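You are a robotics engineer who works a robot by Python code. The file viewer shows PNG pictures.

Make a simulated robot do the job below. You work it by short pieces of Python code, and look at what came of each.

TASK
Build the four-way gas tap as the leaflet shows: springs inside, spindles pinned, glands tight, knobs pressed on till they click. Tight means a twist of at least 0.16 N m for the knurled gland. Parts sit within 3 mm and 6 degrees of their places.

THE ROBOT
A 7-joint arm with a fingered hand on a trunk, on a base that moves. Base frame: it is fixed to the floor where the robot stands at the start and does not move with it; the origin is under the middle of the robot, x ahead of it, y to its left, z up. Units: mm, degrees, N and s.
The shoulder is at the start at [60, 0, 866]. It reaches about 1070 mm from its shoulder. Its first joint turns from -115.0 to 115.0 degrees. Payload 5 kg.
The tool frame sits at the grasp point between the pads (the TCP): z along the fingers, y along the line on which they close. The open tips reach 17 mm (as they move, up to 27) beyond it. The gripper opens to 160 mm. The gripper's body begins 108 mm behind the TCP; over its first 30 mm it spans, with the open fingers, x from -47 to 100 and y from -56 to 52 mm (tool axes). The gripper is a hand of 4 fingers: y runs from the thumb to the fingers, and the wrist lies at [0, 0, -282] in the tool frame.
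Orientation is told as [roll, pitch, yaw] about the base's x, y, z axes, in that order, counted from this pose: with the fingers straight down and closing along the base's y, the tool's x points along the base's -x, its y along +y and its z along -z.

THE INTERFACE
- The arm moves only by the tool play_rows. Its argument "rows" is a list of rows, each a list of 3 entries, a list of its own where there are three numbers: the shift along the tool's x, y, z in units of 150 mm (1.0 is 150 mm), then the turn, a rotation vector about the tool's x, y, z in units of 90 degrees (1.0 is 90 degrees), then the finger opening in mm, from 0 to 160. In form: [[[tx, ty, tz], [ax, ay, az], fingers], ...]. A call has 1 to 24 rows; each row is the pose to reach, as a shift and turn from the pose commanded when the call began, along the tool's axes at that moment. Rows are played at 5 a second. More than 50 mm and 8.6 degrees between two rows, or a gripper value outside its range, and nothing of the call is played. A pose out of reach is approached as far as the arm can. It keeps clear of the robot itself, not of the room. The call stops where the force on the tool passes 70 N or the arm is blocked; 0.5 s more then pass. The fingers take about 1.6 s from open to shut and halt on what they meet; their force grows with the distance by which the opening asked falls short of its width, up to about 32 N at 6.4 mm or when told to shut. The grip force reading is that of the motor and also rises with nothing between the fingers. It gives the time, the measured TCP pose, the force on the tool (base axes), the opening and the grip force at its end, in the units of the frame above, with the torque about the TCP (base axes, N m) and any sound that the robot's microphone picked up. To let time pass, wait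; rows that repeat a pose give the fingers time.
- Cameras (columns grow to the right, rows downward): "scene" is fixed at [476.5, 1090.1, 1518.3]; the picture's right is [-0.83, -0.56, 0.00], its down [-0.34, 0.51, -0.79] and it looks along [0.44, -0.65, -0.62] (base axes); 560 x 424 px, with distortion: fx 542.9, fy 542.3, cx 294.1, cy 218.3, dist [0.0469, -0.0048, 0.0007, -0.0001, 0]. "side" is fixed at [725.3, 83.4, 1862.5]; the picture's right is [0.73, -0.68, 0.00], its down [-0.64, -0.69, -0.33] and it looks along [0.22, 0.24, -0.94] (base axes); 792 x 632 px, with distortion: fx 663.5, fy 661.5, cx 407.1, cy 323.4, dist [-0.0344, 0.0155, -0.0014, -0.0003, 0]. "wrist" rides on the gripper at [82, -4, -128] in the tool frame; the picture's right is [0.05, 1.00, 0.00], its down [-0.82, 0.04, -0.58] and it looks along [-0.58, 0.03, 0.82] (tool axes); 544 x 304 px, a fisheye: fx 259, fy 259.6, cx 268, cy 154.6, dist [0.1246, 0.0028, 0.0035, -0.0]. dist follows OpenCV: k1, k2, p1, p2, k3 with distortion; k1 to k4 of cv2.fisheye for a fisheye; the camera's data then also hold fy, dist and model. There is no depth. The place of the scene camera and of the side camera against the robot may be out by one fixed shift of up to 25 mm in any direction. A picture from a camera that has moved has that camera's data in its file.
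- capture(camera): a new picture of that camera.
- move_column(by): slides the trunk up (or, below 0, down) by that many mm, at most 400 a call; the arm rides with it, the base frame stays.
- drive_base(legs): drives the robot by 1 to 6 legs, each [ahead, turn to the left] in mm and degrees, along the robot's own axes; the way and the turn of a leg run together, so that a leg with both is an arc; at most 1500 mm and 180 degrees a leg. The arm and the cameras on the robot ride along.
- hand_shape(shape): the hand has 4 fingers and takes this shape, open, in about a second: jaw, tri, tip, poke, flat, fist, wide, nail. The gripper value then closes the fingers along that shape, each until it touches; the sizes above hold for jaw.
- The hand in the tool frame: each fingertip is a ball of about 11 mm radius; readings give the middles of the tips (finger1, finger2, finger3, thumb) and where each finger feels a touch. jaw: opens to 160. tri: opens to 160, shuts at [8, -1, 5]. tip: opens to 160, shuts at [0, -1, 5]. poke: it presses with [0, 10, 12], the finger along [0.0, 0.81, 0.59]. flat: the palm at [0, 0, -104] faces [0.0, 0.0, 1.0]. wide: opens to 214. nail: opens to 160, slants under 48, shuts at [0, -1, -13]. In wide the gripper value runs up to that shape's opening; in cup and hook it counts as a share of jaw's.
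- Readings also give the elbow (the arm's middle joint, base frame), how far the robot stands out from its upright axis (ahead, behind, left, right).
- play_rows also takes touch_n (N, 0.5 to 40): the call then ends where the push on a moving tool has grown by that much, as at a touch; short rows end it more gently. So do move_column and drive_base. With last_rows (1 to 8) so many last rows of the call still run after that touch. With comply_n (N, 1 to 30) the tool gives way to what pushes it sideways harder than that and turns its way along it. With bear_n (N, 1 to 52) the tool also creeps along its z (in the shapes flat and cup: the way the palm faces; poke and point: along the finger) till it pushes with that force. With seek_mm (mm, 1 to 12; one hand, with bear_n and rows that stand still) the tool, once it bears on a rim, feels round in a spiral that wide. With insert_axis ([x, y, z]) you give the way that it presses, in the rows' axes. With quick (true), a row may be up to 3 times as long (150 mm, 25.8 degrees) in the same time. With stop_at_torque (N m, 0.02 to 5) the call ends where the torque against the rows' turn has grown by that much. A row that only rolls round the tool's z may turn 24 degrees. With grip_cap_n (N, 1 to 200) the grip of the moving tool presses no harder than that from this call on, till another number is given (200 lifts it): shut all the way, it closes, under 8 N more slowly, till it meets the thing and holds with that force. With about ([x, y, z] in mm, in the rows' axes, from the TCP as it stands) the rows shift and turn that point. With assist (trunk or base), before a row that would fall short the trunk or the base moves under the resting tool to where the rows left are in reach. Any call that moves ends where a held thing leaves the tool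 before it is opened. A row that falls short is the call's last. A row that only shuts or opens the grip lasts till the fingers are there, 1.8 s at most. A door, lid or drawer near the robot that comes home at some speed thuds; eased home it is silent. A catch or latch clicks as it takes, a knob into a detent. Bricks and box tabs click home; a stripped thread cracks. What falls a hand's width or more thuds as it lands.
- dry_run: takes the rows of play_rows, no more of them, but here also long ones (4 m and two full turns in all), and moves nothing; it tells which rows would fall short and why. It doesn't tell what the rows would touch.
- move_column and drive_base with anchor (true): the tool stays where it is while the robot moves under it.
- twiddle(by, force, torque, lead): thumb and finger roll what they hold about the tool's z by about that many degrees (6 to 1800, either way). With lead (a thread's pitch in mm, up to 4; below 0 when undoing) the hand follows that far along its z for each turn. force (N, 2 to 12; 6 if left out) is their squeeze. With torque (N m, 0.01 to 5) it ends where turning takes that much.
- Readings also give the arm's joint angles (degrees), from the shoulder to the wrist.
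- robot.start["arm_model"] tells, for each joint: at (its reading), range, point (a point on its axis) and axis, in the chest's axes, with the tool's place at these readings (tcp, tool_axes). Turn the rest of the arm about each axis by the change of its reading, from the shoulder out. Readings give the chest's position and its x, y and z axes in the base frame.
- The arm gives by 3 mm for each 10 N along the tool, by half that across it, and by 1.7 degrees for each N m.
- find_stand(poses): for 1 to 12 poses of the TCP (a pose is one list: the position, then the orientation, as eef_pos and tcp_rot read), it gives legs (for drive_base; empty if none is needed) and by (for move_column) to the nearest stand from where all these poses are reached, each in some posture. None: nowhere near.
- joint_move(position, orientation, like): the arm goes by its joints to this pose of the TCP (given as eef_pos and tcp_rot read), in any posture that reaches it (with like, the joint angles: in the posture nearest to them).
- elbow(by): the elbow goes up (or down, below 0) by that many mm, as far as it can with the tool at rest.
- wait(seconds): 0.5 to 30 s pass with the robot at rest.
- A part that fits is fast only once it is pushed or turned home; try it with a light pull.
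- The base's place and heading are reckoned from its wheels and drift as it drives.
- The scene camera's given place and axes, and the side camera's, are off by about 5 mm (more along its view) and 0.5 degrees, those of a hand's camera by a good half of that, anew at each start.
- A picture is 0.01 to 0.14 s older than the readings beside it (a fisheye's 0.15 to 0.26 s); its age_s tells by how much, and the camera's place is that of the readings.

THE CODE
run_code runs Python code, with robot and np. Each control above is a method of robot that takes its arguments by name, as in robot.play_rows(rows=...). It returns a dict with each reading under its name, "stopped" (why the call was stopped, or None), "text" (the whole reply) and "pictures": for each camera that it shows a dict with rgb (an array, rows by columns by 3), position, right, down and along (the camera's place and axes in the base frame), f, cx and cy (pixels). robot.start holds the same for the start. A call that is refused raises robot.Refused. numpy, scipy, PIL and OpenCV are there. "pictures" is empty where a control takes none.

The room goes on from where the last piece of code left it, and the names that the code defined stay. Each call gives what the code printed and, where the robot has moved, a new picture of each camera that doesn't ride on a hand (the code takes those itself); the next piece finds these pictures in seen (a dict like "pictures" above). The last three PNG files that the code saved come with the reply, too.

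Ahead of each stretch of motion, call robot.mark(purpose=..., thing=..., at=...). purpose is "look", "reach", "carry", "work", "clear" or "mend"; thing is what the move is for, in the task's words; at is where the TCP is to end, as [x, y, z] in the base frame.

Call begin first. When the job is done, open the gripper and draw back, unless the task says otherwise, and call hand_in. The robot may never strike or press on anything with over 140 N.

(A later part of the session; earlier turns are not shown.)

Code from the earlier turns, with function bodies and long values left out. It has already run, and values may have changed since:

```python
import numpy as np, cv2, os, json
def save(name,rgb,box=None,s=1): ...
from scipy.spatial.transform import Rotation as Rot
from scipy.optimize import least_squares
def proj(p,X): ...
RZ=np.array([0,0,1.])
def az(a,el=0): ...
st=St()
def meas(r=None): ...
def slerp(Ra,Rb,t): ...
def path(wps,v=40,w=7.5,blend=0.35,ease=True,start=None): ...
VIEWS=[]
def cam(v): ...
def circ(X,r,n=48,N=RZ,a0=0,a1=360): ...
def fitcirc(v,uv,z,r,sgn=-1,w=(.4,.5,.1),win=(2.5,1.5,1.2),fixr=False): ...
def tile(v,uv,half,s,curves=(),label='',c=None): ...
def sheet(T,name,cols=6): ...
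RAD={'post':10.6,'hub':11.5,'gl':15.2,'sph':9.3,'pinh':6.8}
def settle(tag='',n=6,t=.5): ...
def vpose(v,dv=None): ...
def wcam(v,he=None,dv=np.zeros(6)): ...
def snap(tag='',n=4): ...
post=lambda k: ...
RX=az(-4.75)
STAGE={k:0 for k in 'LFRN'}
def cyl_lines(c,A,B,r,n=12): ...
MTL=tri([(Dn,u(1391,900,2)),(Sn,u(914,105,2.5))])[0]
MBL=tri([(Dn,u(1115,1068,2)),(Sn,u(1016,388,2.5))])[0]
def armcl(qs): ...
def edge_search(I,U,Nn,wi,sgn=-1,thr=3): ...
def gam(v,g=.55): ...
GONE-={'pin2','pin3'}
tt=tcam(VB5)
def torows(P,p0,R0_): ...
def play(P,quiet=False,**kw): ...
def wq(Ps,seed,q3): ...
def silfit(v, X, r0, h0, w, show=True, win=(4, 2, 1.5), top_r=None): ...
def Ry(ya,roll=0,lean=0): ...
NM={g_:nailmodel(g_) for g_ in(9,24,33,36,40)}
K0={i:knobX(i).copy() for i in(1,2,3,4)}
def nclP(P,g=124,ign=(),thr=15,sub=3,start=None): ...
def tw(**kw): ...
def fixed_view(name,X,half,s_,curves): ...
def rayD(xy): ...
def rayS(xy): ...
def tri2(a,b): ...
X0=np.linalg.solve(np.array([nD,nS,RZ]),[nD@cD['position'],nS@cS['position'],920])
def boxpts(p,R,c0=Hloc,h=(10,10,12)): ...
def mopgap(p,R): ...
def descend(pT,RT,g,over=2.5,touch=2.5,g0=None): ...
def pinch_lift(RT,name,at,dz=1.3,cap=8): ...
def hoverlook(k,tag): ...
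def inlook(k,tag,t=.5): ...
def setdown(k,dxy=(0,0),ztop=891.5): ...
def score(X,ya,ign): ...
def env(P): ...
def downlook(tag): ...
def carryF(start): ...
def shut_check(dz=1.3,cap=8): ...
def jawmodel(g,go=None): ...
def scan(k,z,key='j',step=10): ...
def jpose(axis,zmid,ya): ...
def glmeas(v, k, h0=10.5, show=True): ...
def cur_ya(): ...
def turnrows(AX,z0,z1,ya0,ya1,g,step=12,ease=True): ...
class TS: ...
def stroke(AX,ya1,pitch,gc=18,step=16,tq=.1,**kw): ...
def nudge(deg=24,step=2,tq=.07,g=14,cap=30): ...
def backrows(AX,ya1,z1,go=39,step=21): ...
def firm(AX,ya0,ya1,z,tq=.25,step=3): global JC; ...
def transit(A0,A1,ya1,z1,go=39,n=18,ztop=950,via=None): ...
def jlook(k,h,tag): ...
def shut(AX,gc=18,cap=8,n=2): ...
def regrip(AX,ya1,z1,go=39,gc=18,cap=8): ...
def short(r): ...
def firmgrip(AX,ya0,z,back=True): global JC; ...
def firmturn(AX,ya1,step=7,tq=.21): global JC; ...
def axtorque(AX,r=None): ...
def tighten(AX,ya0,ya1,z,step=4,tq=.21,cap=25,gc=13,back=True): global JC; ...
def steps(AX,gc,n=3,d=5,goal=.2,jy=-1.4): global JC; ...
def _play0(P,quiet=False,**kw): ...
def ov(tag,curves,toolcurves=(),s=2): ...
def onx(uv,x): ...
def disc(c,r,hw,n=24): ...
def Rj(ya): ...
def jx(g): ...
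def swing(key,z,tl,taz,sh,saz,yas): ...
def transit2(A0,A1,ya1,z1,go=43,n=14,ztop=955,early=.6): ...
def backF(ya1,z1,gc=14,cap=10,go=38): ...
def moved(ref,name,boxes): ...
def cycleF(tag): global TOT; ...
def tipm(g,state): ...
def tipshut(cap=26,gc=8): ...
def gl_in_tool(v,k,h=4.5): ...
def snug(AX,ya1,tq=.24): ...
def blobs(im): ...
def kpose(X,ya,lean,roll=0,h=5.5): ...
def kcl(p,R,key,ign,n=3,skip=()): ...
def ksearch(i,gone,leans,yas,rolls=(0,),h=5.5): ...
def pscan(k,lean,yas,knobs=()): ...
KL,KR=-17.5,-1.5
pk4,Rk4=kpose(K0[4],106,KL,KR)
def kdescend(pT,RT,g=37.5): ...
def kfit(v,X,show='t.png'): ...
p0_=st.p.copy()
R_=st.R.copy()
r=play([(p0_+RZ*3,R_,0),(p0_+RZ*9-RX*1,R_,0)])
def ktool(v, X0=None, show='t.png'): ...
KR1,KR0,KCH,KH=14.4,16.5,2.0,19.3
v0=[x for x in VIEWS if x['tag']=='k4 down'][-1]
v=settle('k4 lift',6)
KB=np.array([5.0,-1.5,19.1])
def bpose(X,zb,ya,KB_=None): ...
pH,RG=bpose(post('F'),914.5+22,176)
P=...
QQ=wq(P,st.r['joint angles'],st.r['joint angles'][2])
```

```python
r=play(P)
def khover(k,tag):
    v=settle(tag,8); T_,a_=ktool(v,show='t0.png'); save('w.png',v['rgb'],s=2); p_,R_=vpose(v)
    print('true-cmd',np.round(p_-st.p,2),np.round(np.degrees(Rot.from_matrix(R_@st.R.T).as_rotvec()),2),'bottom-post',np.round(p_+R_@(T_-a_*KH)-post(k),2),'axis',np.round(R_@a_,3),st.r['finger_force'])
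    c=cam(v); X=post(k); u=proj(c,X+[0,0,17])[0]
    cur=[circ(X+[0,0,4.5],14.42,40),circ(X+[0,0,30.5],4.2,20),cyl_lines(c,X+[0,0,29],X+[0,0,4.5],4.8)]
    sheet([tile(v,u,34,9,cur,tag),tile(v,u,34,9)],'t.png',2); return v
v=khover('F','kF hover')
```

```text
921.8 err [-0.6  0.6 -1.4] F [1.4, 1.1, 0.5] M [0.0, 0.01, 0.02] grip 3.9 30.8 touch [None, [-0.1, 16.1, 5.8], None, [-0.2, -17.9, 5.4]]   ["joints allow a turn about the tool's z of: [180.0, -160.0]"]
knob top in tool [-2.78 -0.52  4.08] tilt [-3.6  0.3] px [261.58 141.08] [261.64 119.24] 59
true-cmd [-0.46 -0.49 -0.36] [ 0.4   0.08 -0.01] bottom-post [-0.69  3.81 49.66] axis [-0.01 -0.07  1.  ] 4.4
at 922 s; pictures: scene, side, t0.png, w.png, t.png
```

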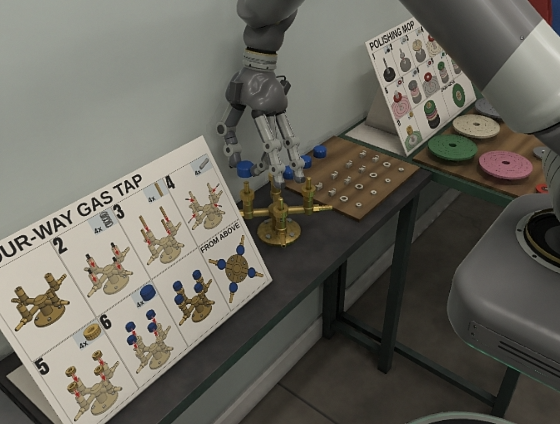

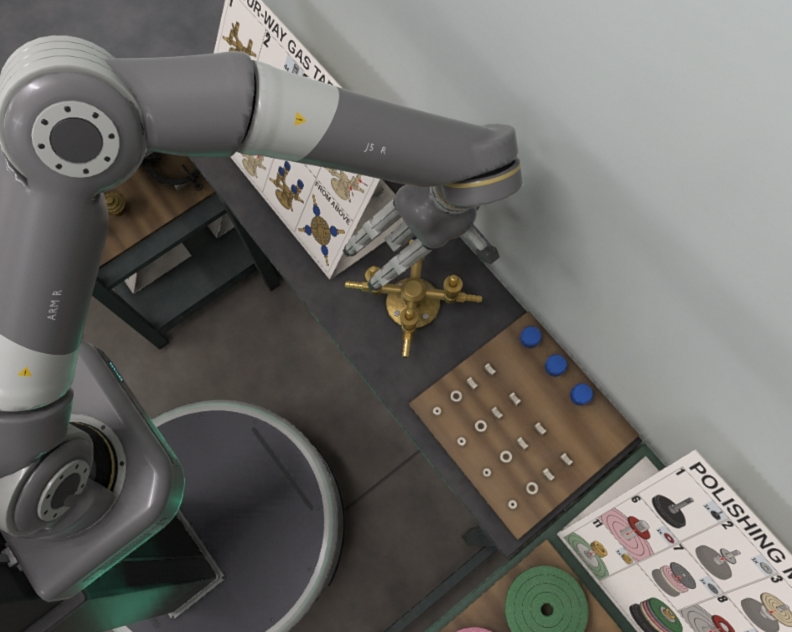

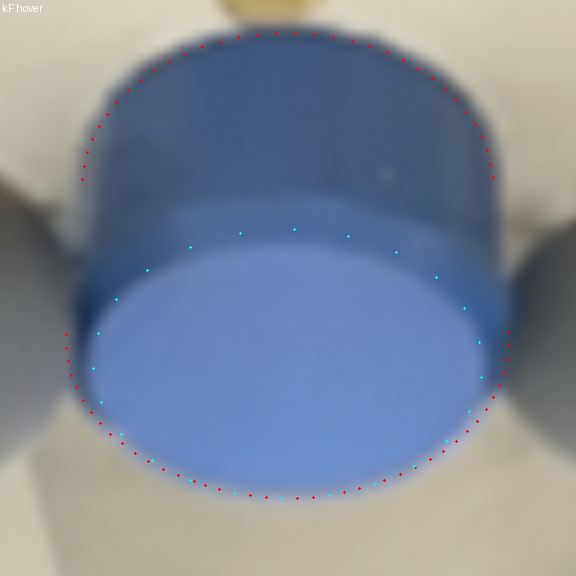

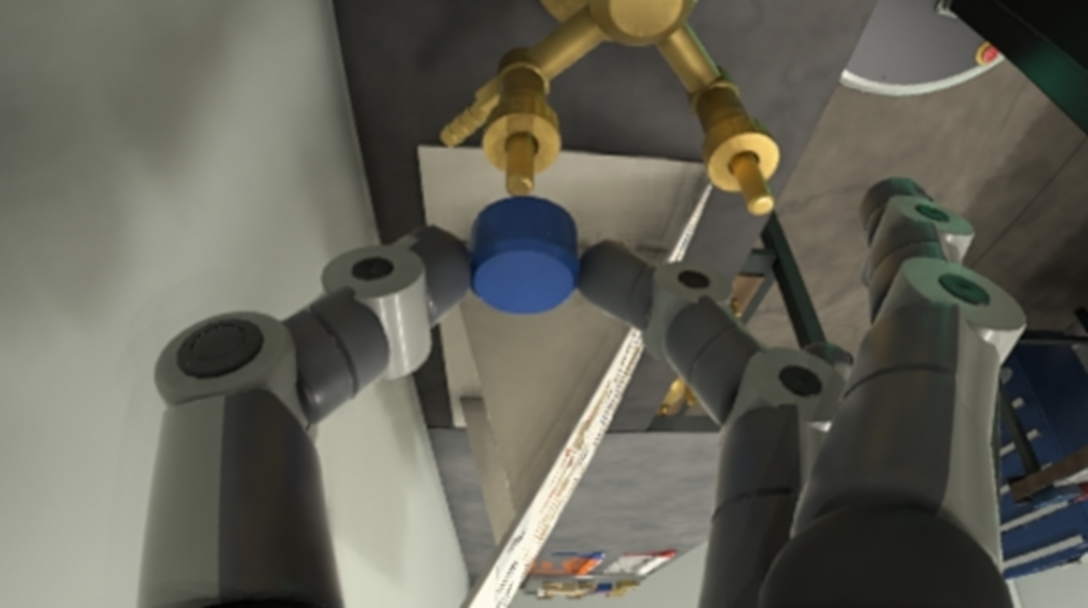

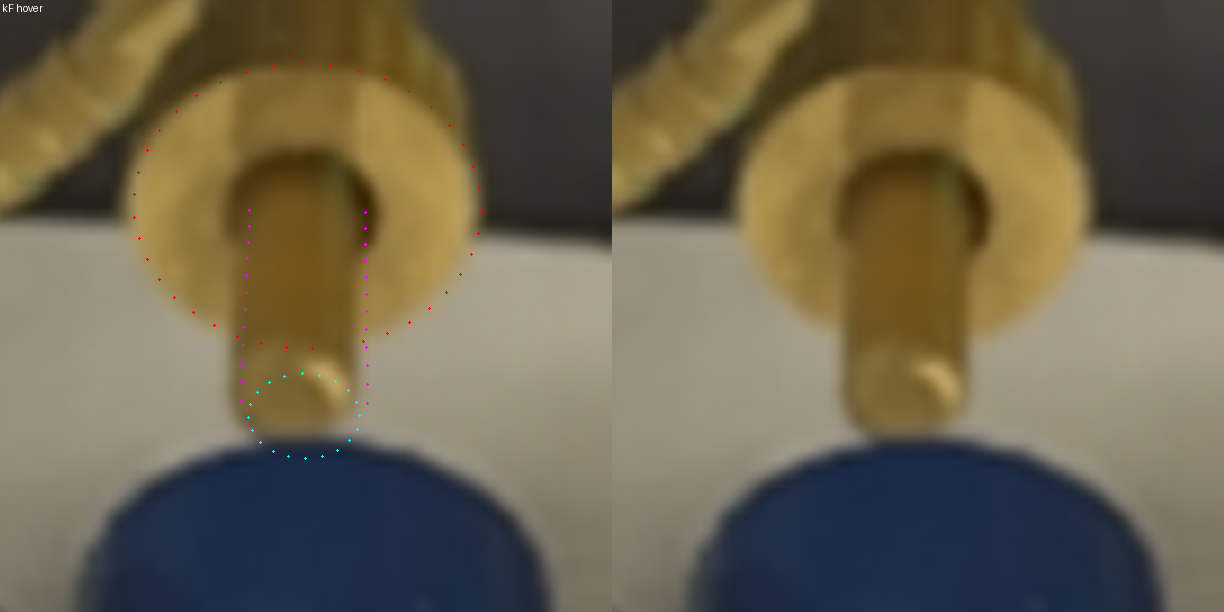

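```python
RAD['gt']=14.42
def locg(v,ks,h=4.5,show=None):
    v['dv']=np.zeros(6); T=[]
    for it in range(2):
        ob=[];T=[]
        for k in ks:
            X0=post(k)+[0,0,h]; X,r,e,n,uv=fitcirc(v,proj(cam(v),X0)[0],X0[2],14.42,sgn=0,w=(.5,.5,0),win=(2.5,1.5,1.2) if it==0 else (1.2,1.)); ob.append((X0,uv,r,n)); T.append(tile(v,uv,26,8,[circ(X,r,40)],k))
        def res(dv): c=wcam(v,None,dv); return np.r_[dv/[.9,.9,.9,.1,.1,.1],np.concatenate([(proj(c,X0)[0]-uv)/.2 for X0,uv,*_ in ob])]
        s=least_squares(res,np.zeros(6)); v['dv']=s.x
    print('dv',np.round(s.x,2),'res',np.round(s.fun[6:]*.2,2),[(round(o[2],2),int(o[3])) for o in ob])
    if show: sheet(T,show,4)
    return vpose(v)
p_,R_=locg(v,'FL',show='t.png'); print('true-cmd',p_-st.p)
for tag,k in(('F t7','F'),('F tip shut','F'),('kF hover','F')):
    w=[x for x in VIEWS if x['tag']==tag][-1]; c=cam(w); d=c['position']-post(k); d[2]=0; d/=np.linalg.norm(d)
    a=proj(c,post(k)+d*5.5+[0,0,4.5])[0]; b=max(proj(c,post(k)-d*r+[0,0,z])[0][1] for r,z in((3.9,30.5),(4.8,29.6))); print(tag,'model distance px',b-a[1],(b-a[1])*6,(b-a[1])*9)
```

```text
dv [-0.55  0.27 -0.32  0.    0.01 -0.01] res [ 0.06 -0.02 -0.04  0.02] [(np.float64(14.3), 35), (np.float64(14.44), 43)]
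true-cmd [-1.01 -0.21 -0.68]
F t7 model distance px 43.47113048962237 260.8267829377342 391.24017440660134
F tip shut model distance px 43.73876088025014 262.43256528150084 393.64884792225126
kF hover model distance px 33.28501345359173 199.71008072155038 299.56512108232556
at 922 s; pictures: t.png
```

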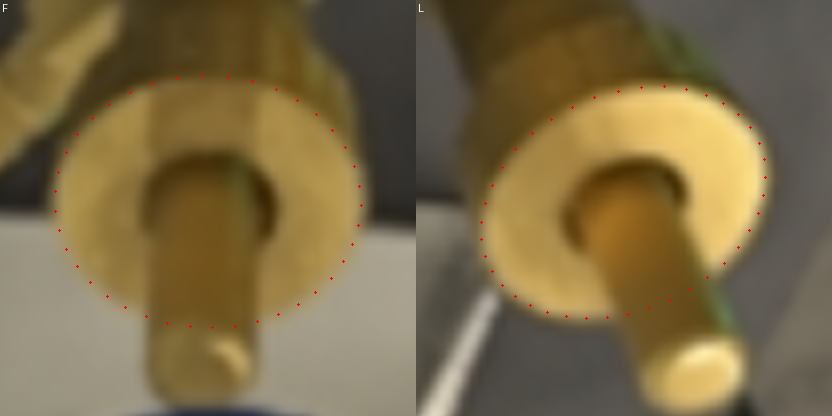

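```python
st.p=st.p+[-.9,-.2,-.7]
SF=post('F')+[.4,-.4,0]
def klower(X,ya,zs,touch=1.5,**kw):
    return play([(*bpose(X,914.5+z,ya),0) for z in zs],touch_n=touch,**kw)
r=klower(SF,176,[17.5,13,9,5.5,3,1.5,0,-1.5,-3,-4.5,-6,-7.5])
def kview(k,tag,wait=True):
    v=settle(tag,8) if wait else snap(tag,8); p_,R_=vpose(v); print('bottom-post',np.round(p_+R_@KB-post(k),2),'F',st.r.get('mean force'),st.r['finger_force'],st.r.get('touch'))
    a0=R_.T@RZ; ring=np.array([KB+ (R_.T@az(t))*16.5 for t in range(0,360,10)]); top=np.array([KB+a0*19.3+(R_.T@az(t))*14.4 for t in range(0,360,10)])
    uc=proj(tt,KB)[0]+[0,-2]
    sheet([tile(gam(v,.7),uc,48,6,[ring,top],tag,c=tt),tile(gam(v,.7),proj(cam(v),post(k)+[0,0,17])[0],48,6,[circ(post(k)+[0,0,4.5],14.42,40),cyl_lines(cam(v),post(k)+[0,0,29],post(k)+[0,0,4.5],4.8)])],'t.png',2); return v
v=kview('F','kF touch')
```

```text
Traceback (most recent call last):
  File "code419", line 5, in <module>
    r=klower(SF,176,[17.5,13,9,5.5,3,1.5,0,-1.5,-3,-4.5,-6,-7.5])
  File "code419", line 4, in klower
    return play([(*bpose(X,914.5+z,ya),0) for z in zs],touch_n=touch,**kw)
  File "code240", line 11, in play
    guard(); pm,Rm=meas()
    ~~~~~^^
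  File "code240", line 8, in guard
    assert same,f'constant {k_} was overwritten'
           ^^^^
AssertionError: constant RAD was overwritten
at 922 s; pictures: none, as the robot has not moved
```

```python
RAD.pop('gt')
r=klower(SF,176,[17.5,13,9,5.5,3,1.5,0,-1.5,-3,-4.5,-6,-7.5])
def kview(k,tag,wait=True):
    v=settle(tag,8) if wait else snap(tag,8); p_,R_=vpose(v); print('bottom-post',np.round(p_+R_@KB-post(k),2),'F',st.r.get('mean force'),st.r['finger_force'],st.r.get('touch'))
    a0=R_.T@RZ; ring=np.array([KB+ (R_.T@az(t))*16.5 for t in range(0,360,10)]); top=np.array([KB+a0*19.3+(R_.T@az(t))*14.4 for t in range(0,360,10)])
    uc=proj(tt,KB)[0]+[0,-2]
    sheet([tile(gam(v,.7),uc,48,6,[ring,top],tag,c=tt),tile(gam(v,.7),proj(cam(v),post(k)+[0,0,17])[0],48,6,[circ(post(k)+[0,0,4.5],14.42,40),cyl_lines(cam(v),post(k)+[0,0,29],post(k)+[0,0,4.5],4.8)])],'t.png',2); return v
v=kview('F','kF touch')
```

```text
925.0 err [ 0.2 -0.5 -0.2] F [-0.4, 0.3, -0.2] M [-0.01, -0.02, 0.01] grip 4.2 30.8 touch [None, [-0.2, 16.7, 7.4], None, [0.2, -17.4, 6.3]]   ["joints allow a turn about the tool's z of: [190.0, -160.0]"]
bottom-post [ 0.01 -0.75 23.83] F [-0.04, 0.36, -0.34] 4.2 [None, [-0.6, 16.1, 6.4], None, [0.2, -17.4, 6.8]]
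at 925 s; pictures: scene, side, t.png
```

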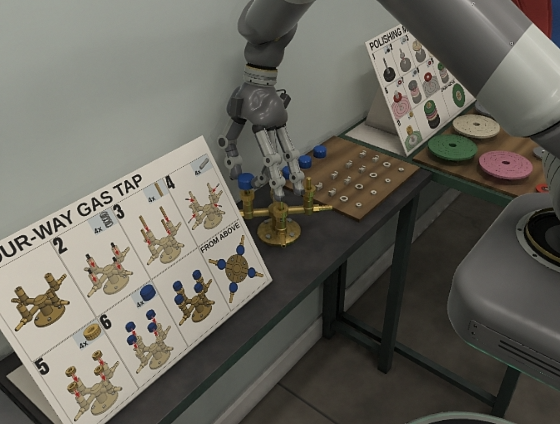

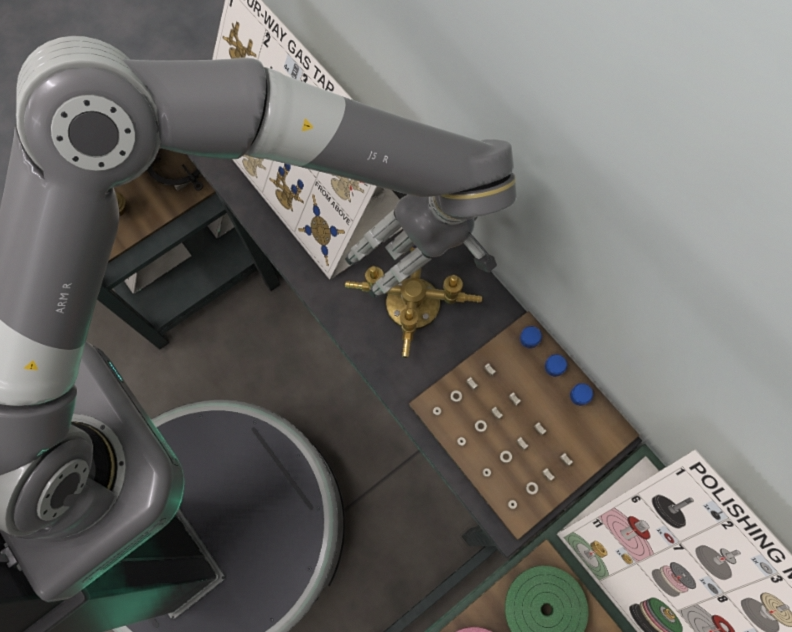

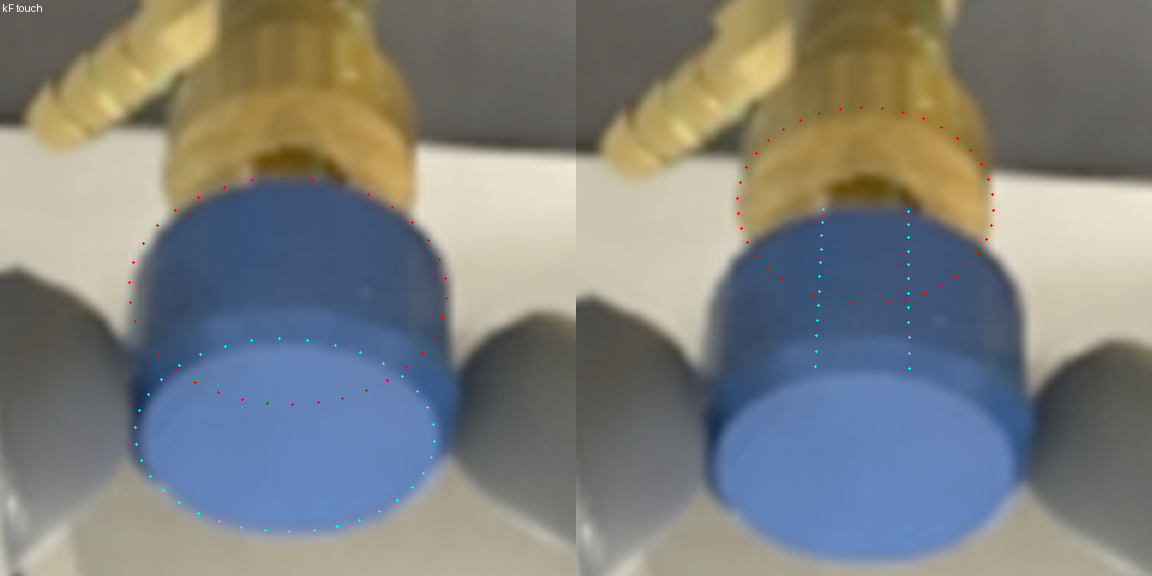

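```python
robot.mark(purpose='work',thing='knob 4',at=[1053,385,915])
r=klower(SF,176,[-9,-10.5,-12,-13.5,-15,-16.5,-18],touch=2.0,grip_cap_n=18)
v=kview('F','kF touch2')
```

```text
[resync] [ 0.8  -0.6   5.45]
   927.1 err [0. 0. 0.] F [0.5, 0.0, -0.3] M [-0.02, -0.03, 0.01] grip 10.5 29.7 touch [None, [0.1, 15.6, 5.6], None, [0.2, -17.8, 6.3]] stopped in row 6: the force on the tool changed by as much as was asked; the commanded pose now lies on the row's line, as far along as the tool got  ["joints allow a turn about the tool's z of: [190.0, -160.0]"]
bottom-post [ 0.88 -0.41 18.72] F [0.41, -0.13, 1.21] 8.4 [None, [0.1, 16.6, 6.6], None, [0.1, -17.7, 6.8]]
at 928 s; pictures: scene, side, t.png
```

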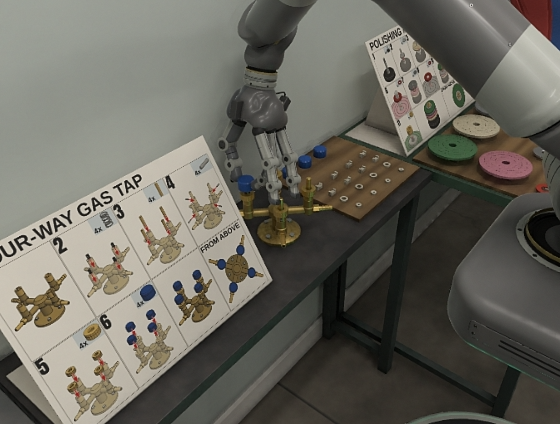

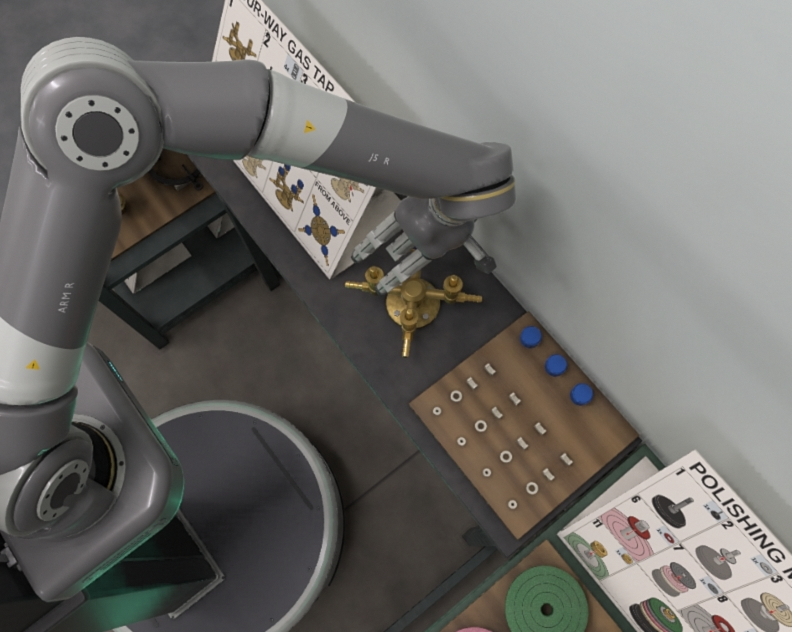

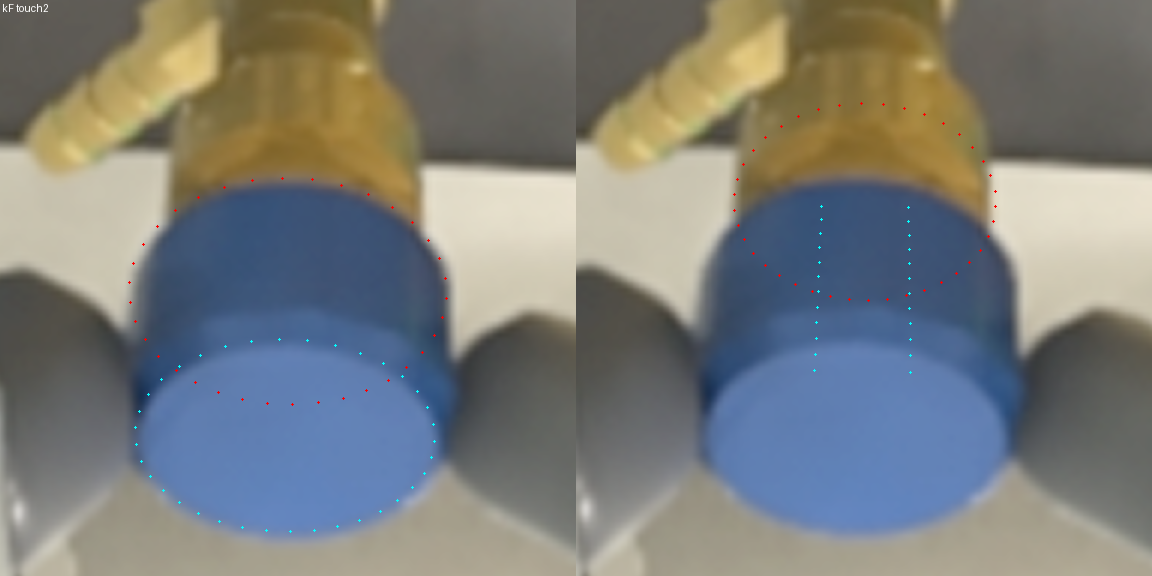

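```python
def sounds(r): return [l for l in r['text'].split('\n') if any(w in l.lower() for w in('sound','click','snap','thud','crack','heard'))]
p0_=st.p.copy(); R_=st.R.copy()
r=play([(p0_,R_,0)]*2+[(p0_-RZ*z,R_,0) for z in(1.5,3,4.5,6,6,6)],grip_cap_n=30); print(sounds(r))
v=kview('F','kF press1',wait=False)
```

```text
929.4 err [-1.  -0.8  3.1] F [0.9, -0.2, 9.2] M [0.0, -0.07, 0.0] grip 30.6 29.9 touch [None, [-0.5, 17.0, 5.4], None, [0.4, -17.1, 4.7]]   ["joints allow a turn about the tool's z of: [190.0, -160.0]", 'heard: snap']
['heard: snap']
bottom-post [ 0.53 -1.44 15.94] F [0.88, -0.23, 8.02] 30.6 [None, [-0.5, 17.0, 5.4], None, [0.4, -17.1, 4.7]]
at 929 s; pictures: scene, side, t.png
```

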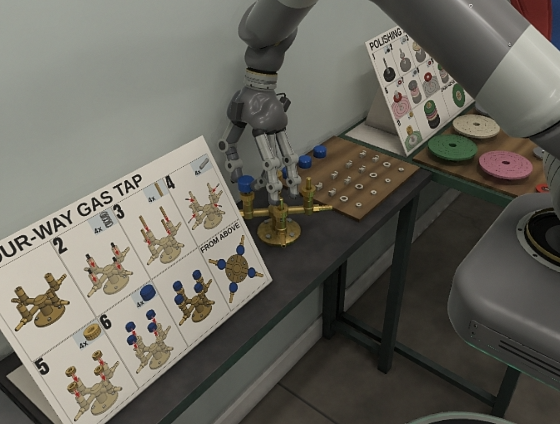

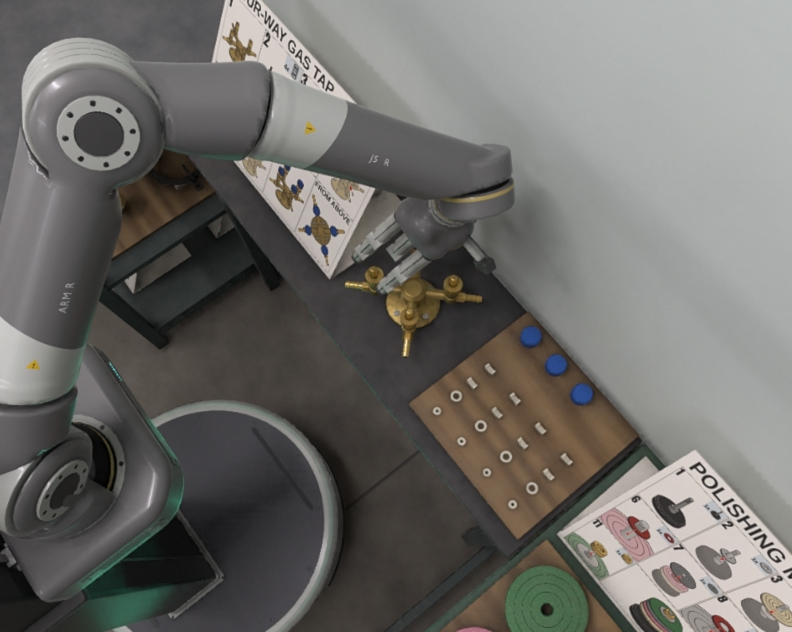

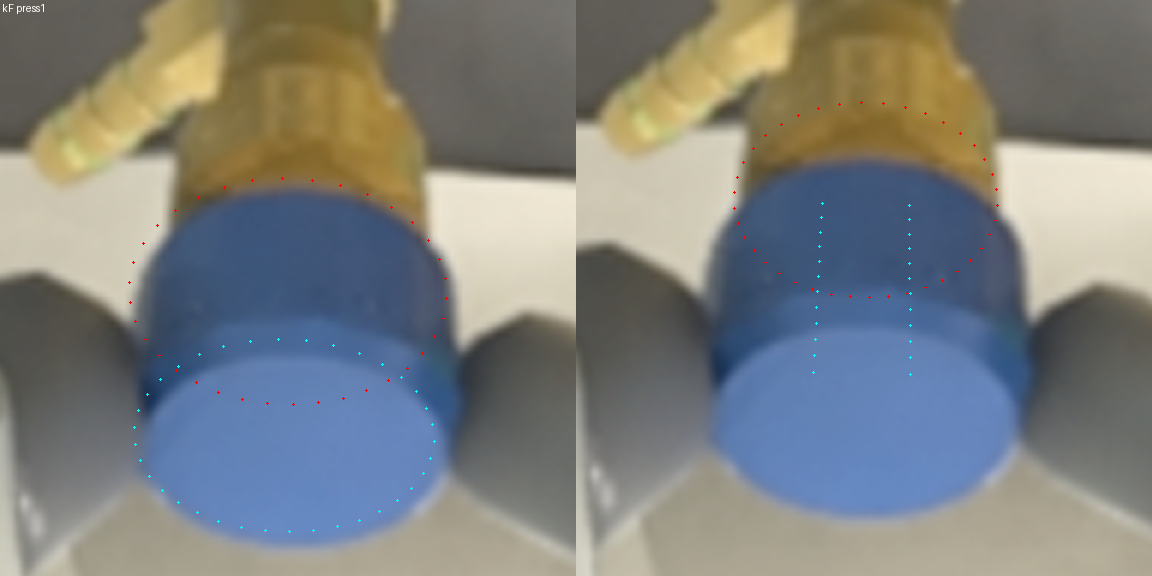

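```python
def pullcheck(up=1.6):
    pm,_=meas(); R_=st.R.copy(); p0=st.p.copy(); z1=pm[2]+up
    r=play([(np.r_[p0[:2],z],R_,0) for z in((p0[2]+z1)/2,z1,z1,z1)],grip_cap_n=16); print('pull',r.get('mean force'),'moved',np.round(meas()[0]-pm,1),sounds(r)); return r
r=pullcheck()
v=kview('F','kF pull',wait=False)
```

```text
930.7 err [-1.  -0.2 -0.2] F [0.9, -0.9, 0.6] M [-0.01, -0.03, 0.0] grip 11.2 29.4 touch [None, [0.1, 17.3, 6.0], None, [0.3, -16.8, 4.4]]   ["joints allow a turn about the tool's z of: [190.0, -160.0]"]
pull [1.08, -0.71, 1.23] moved [0.  0.6 1.4] []
bottom-post [ 1.26 -1.01 17.17] F [1.08, -0.71, 1.23] 11.2 [None, [0.1, 17.3, 6.0], None, [0.3, -16.8, 4.4]]
at 931 s; pictures: scene, side, t.png
```

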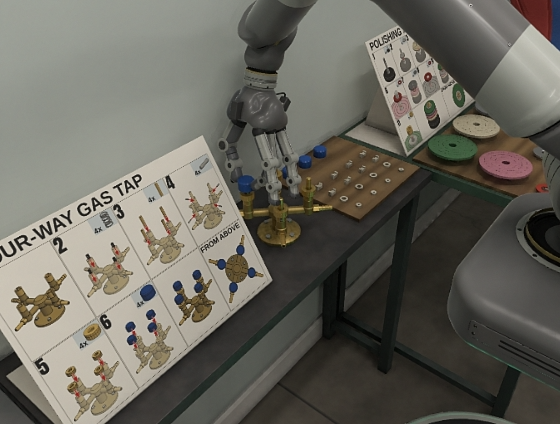

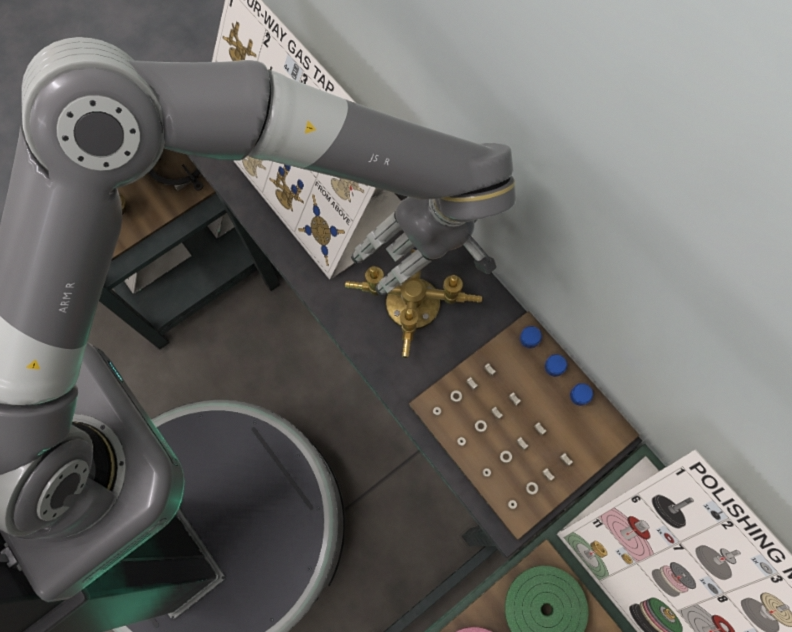

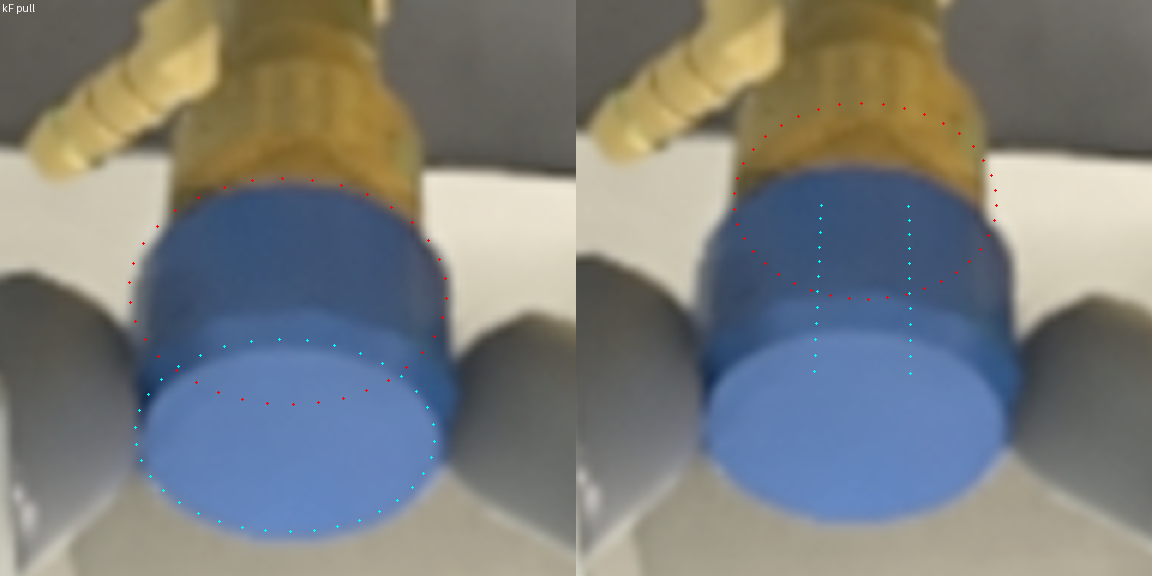

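```python
def pull(n=4.0,zs=(1,2,3,4,5,6)):
    pm,_=meas(); R_=st.R.copy(); p0=st.p.copy()
    r=play([(p0+RZ*z,R_,0) for z in zs],touch_n=n,grip_cap_n=20); print('pull',r['force'],'moved',np.round(meas()[0]-pm,1),sounds(r)); return r
r=pull()
v=kview('F','kF pull2')
```

```text
[resync] [-0.6 -0.7 -4.8]
   932.1 err [0. 0. 0.] F [0.1, -1.1, -2.0] M [0.0, -0.02, -0.01] grip 16.3 28.0 touch [None, [0.6, 17.3, 6.1], None, [-1.4, -16.9, 6.0]] stopped in row 5: the force on the tool changed by as much as was asked; the commanded pose now lies on the row's line, as far along as the tool got  ["joints allow a turn about the tool's z of: [190.0, -160.0]"]
pull [0.1, -1.1, -2.0] moved [ 0.4 -0.5  1.4] []
bottom-post [ 0.85 -1.21 18.77] F [0.55, -0.43, -1.9] 8.9 [None, [0.8, 16.0, 5.8], None, [0.2, -17.0, 6.2]]
at 933 s; pictures: scene, side, t.png
```

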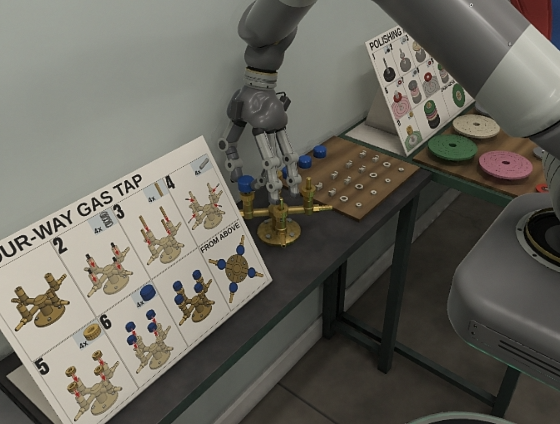

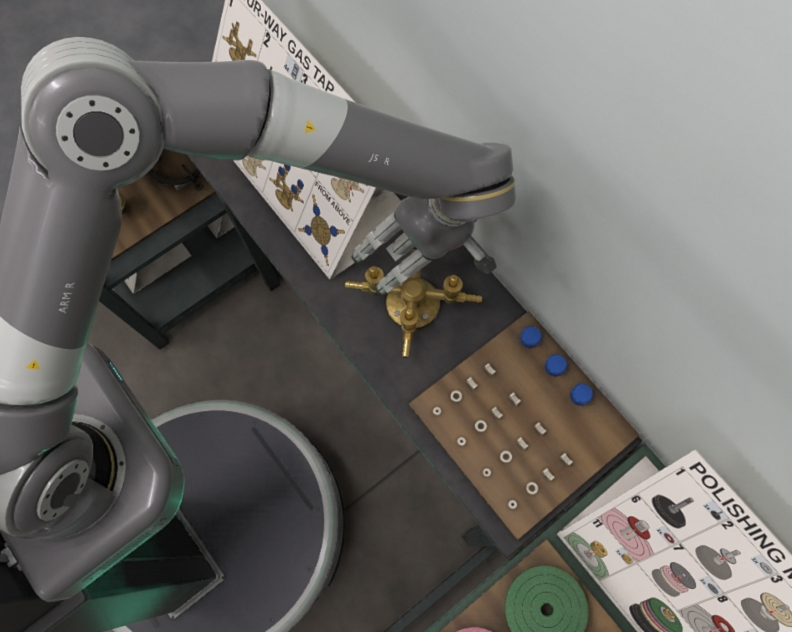

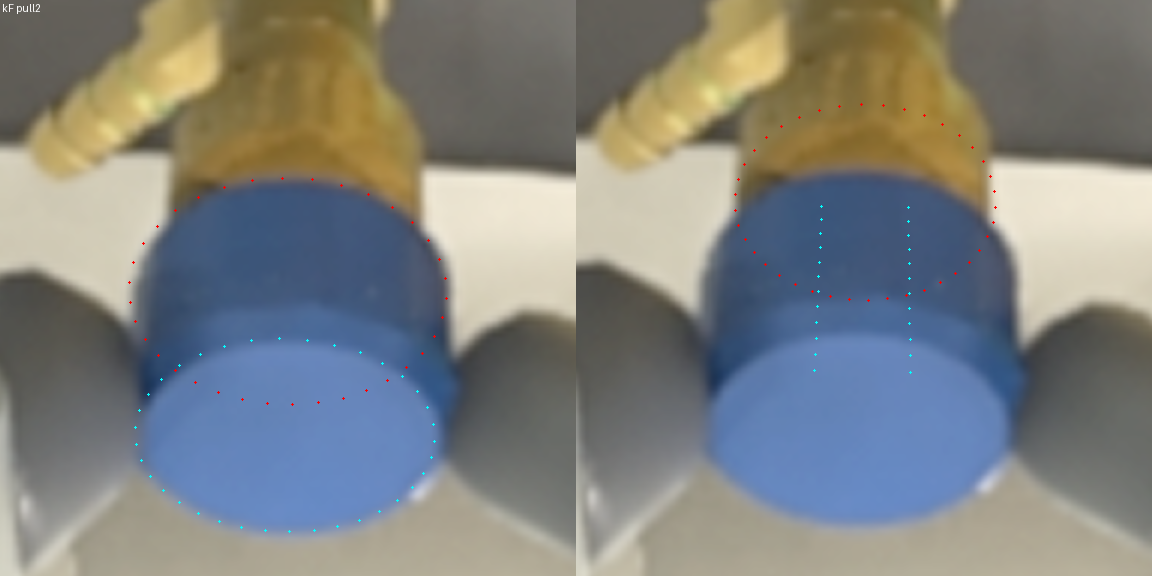

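```python
import inspect
print([k for k in env(np.array([[1000,300,900.]]))])
for ya in (104,106,108,110):
    pk,Rk=kpose(K0[3],ya,KL,KR); print(ya,kcl(pk,Rk,'ko',('knob3',)),kcl(pk,Rk,'ki',('knob3',)),mopgap(pk,Rk))
print(NM.keys())
```

```text
['wall', 'table', 'green', 'wheels', 'board', 'leaflet', 'mop', 'hub', 'postL', 'nozL', 'postF', 'nozF', 'postR', 'nozR', 'postN', 'nozN', 'cup1', 'knob1', 'cradle1', 'cup2', 'knob2', 'cradle2', 'cup3', 'knob3', 'cradle3', 'cup4', 'cradle4', 'gusset', 'mopgusset']
104 [(4.7, 'tipF-knob2'), (6.4, 'box-wall'), (8.6, 'tipT-table')] [(-3.3, 'idle-board'), (-0.5, 'idle-knob1'), (2.4, 'idle-table')] 0.0
106 [(5.7, 'tipF-knob2'), (6.2, 'box-wall'), (8.6, 'tipT-table')] [(-3.3, 'idle-board'), (0.5, 'idle-knob1'), (2.4, 'idle-table')] 0.0
108 [(5.0, 'thumb-wall'), (6.6, 'tipF-knob2'), (8.6, 'tipT-table')] [(-3.3, 'idle-board'), (1.9, 'idle-knob1'), (2.4, 'idle-table')] 0.0
110 [(2.6, 'thumb-wall'), (7.6, 'tipF-knob2'), (8.6, 'tipT-table')] [(-3.3, 'idle-board'), (2.4, 'idle-table'), (3.5, 'thumb-wall')] 0.0
dict_keys([9, 24, 33, 36, 40, 124, 133, 'j', 'j39', 'j36', 'jx', 'o', 'c', 'to', 'ti', 'ta', 'ko', 'ki', 'ka'])
at 933 s; pictures: none, as the robot has not moved
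```

```python
print(X0,d,type(d))
for i in (4,3,2,1):
    pk,Rk=kpose(K0[i],107,KL,KR); B=boxpts(pk,Rk); print(i,mopgap(pk,Rk),B.min(0).round(),B.max(0).round(), {k:round(float(v.min()),1) for k,v in env(B).items() if v.min()<60})
print(MBL,MTL)
```

```text
[981.64 -88.22 920.  ] [-0.05 -1.    0.  ] <class 'numpy.ndarray'>
4 0.0 [945. -83. 900.] [982. -54. 931.] {'mop': 12.4}
3 0.0 [950. -21. 900.] [987.   8. 931.] {}
2 0.0 [956.  40. 900.] [992.  70. 931.] {}
1 0.0 [961. 102. 900.] [997. 132. 931.] {}
[907.29 -83.76 786.44] [1054.79  -97.1  1046.19]
at 933 s; pictures: none, as the robot has not moved
```

```python
pk,Rk=kpose(K0[3],107.5,KL,KR); ph=pk+RZ*30
print(kcl(pk,Rk,'ko',('knob3',),4),kcl(pk,Rk,'ki',('knob3',),4))
pr=st.p.copy(); Rr=st.R.copy()
Pp=path([(pr+RZ*42,Rr,39),(np.r_[ph[0]-12,ph[1]+120,955],Ry(125,KR,KL),37.5),(ph+RZ*45,Rk,37.5),(ph,Rk,37.5)],v=38,w=7,start=(pr,Rr,39))
print(len(Pp)); nclP(Pp,'to',thr=20,start=(pr,Rr,39))
print(robot.dry_run(rows=torows(Pp,st.p,st.R))['text'])
qq=wq(Pp,st.r['joint angles'],st.r['joint angles'][2]); print(qq[[0,len(qq)//2,-1]].round()); print(armcl(qq))
```

```text
[(5.6, 'thumb-wall'), (6.4, 'tipF-knob2'), (8.6, 'tipT-table'), (9.4, 'idle-cradle1')] [(-3.3, 'idle-board'), (1.5, 'idle-knob1'), (2.4, 'idle-table'), (6.1, 'box-wall')]
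15
ncl: [('thumb-wall', (8.6, 14)), ('tipF-postF', (14.1, 0)), ('tipT-knob3', (17.5, 14))]
every row is in reach
fingertips at the last pose, as now bent (base frame): [[1035.0, 122.0, 827.0], [1084.0, 65.0, 833.0], [1089.0, 140.0, 845.0], [1099.0, 16.0, 833.0]]
[[ -26.   44.  -45.   95. -106.  -80.  -17.]
 [  -8.   45.  -45.   90. -104.  -75.    8.]
 [   6.   64.  -45.   76.  -93.  -70.   17.]]
{}
at 933 s; pictures: scene, side
```

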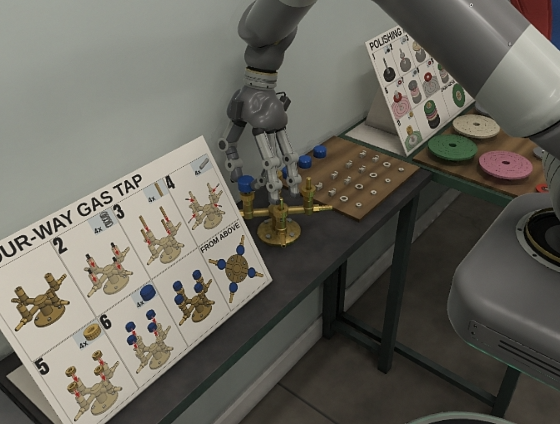

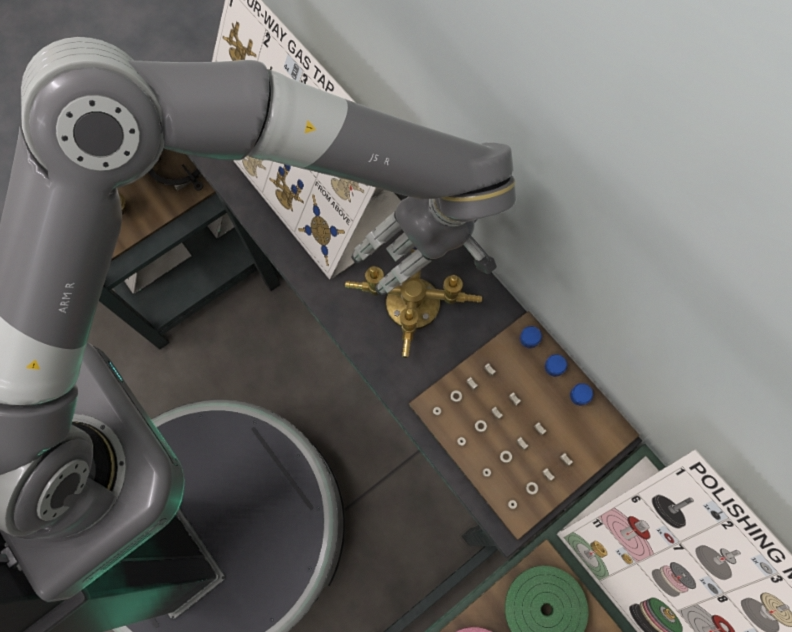

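```python
robot.mark(purpose='clear',thing='knob on the far spindle',at=(pr+RZ*42).round(1).tolist())
r=play([(pr,Rr,39)],grip_cap_n=200)
v=snap('k4 released',6); save('w.png',v['rgb'],s=2)
print(r['fingertips'],r['touch'],r['force'],r['grip_width'])
```

```text
934.0 err [-0.2  0.1  0.5] F [-0.7, 0.2, -0.3] M [0.01, -0.01, -0.01] grip 0.0 37.8 touch None   ["joints allow a turn about the tool's z of: [190.0, -160.0]"]
Traceback (most recent call last):
  File "code430", line 4, in <module>
    print(r['fingertips'],r['touch'],r['force'],r['grip_width'])
                          ~^^^^^^^^^
KeyError: 'touch'
at 934 s; pictures: scene, side, w.png
```

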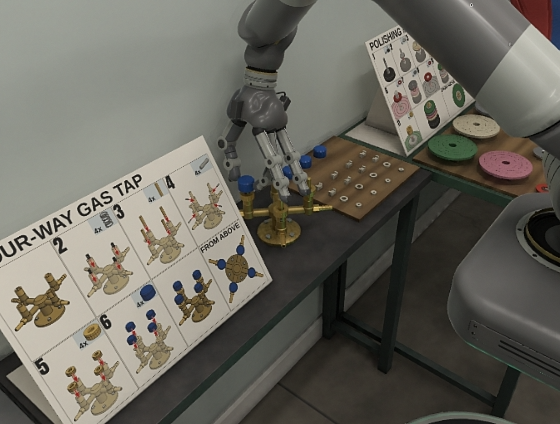

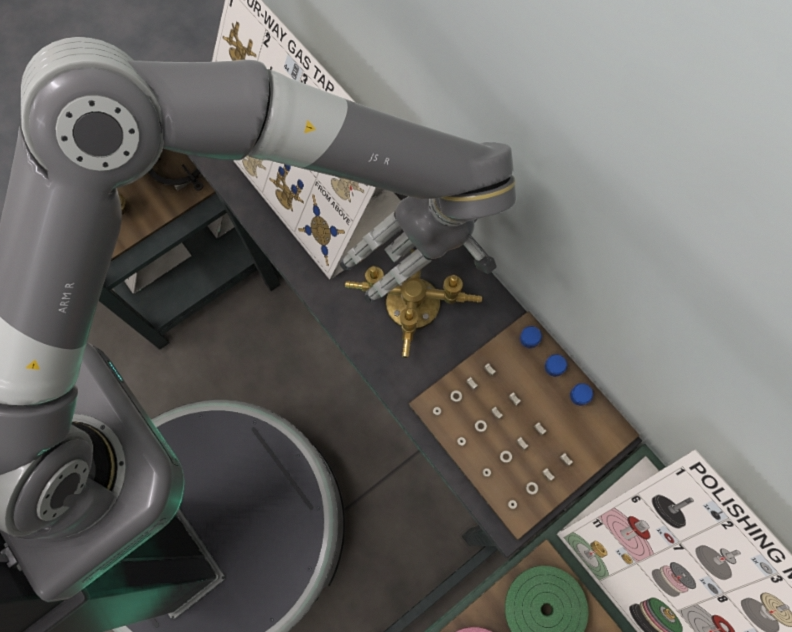

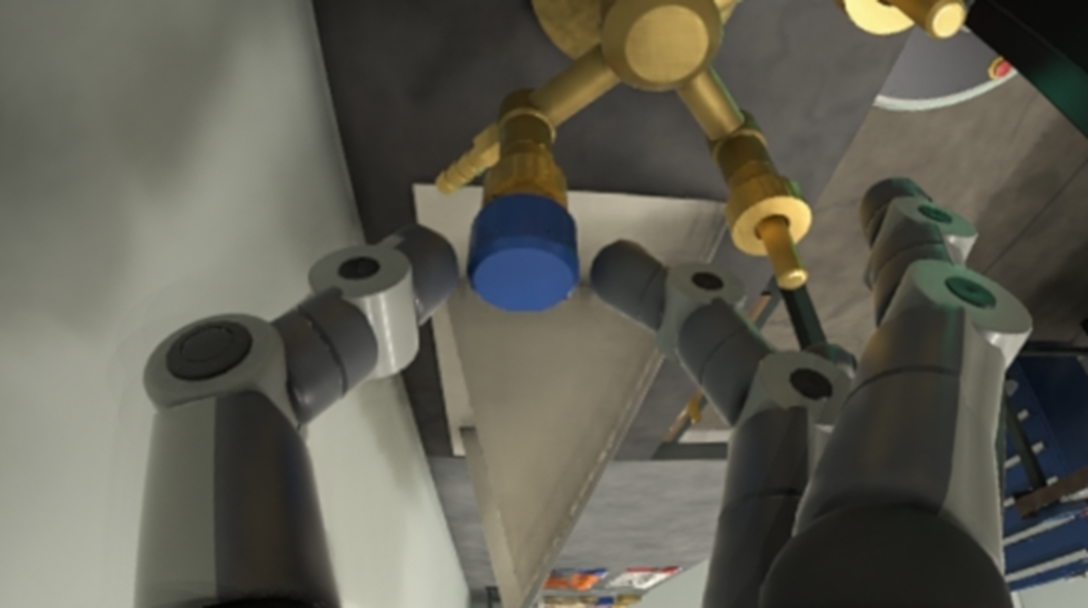

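```python
STAGE['F']=3
robot.mark(purpose='reach',thing='third knob on the board',at=pk.round(1).tolist())
r=play(Pp)
v=settle('k3 hover',8); save('w.png',v['rgb'],s=2)
p_,R_=vpose(v); print('true-cmd',np.round(p_-st.p,2),np.round(np.degrees(Rot.from_matrix(R_@st.R.T).as_rotvec()),2))
Xk=kfit(v,K0[3])
```

```text
937.5 err [-0.9  0.1 -0.8] F [-0.2, -0.9, -0.8] M [-0.02, -0.02, 0.02] grip 0.0 37.3 touch None   ["joints allow a turn about the tool's z of: [150.0, -190.0]"]
true-cmd [0.13 0.07 0.21] [0.13 0.24 0.01]
knob [-0.05 -0.79 16.6  -0.19 17.27] 73 pinch point in tool [ 9.38 -2.83 33.67]
at 938 s; pictures: scene, side, w.png, t.png
```

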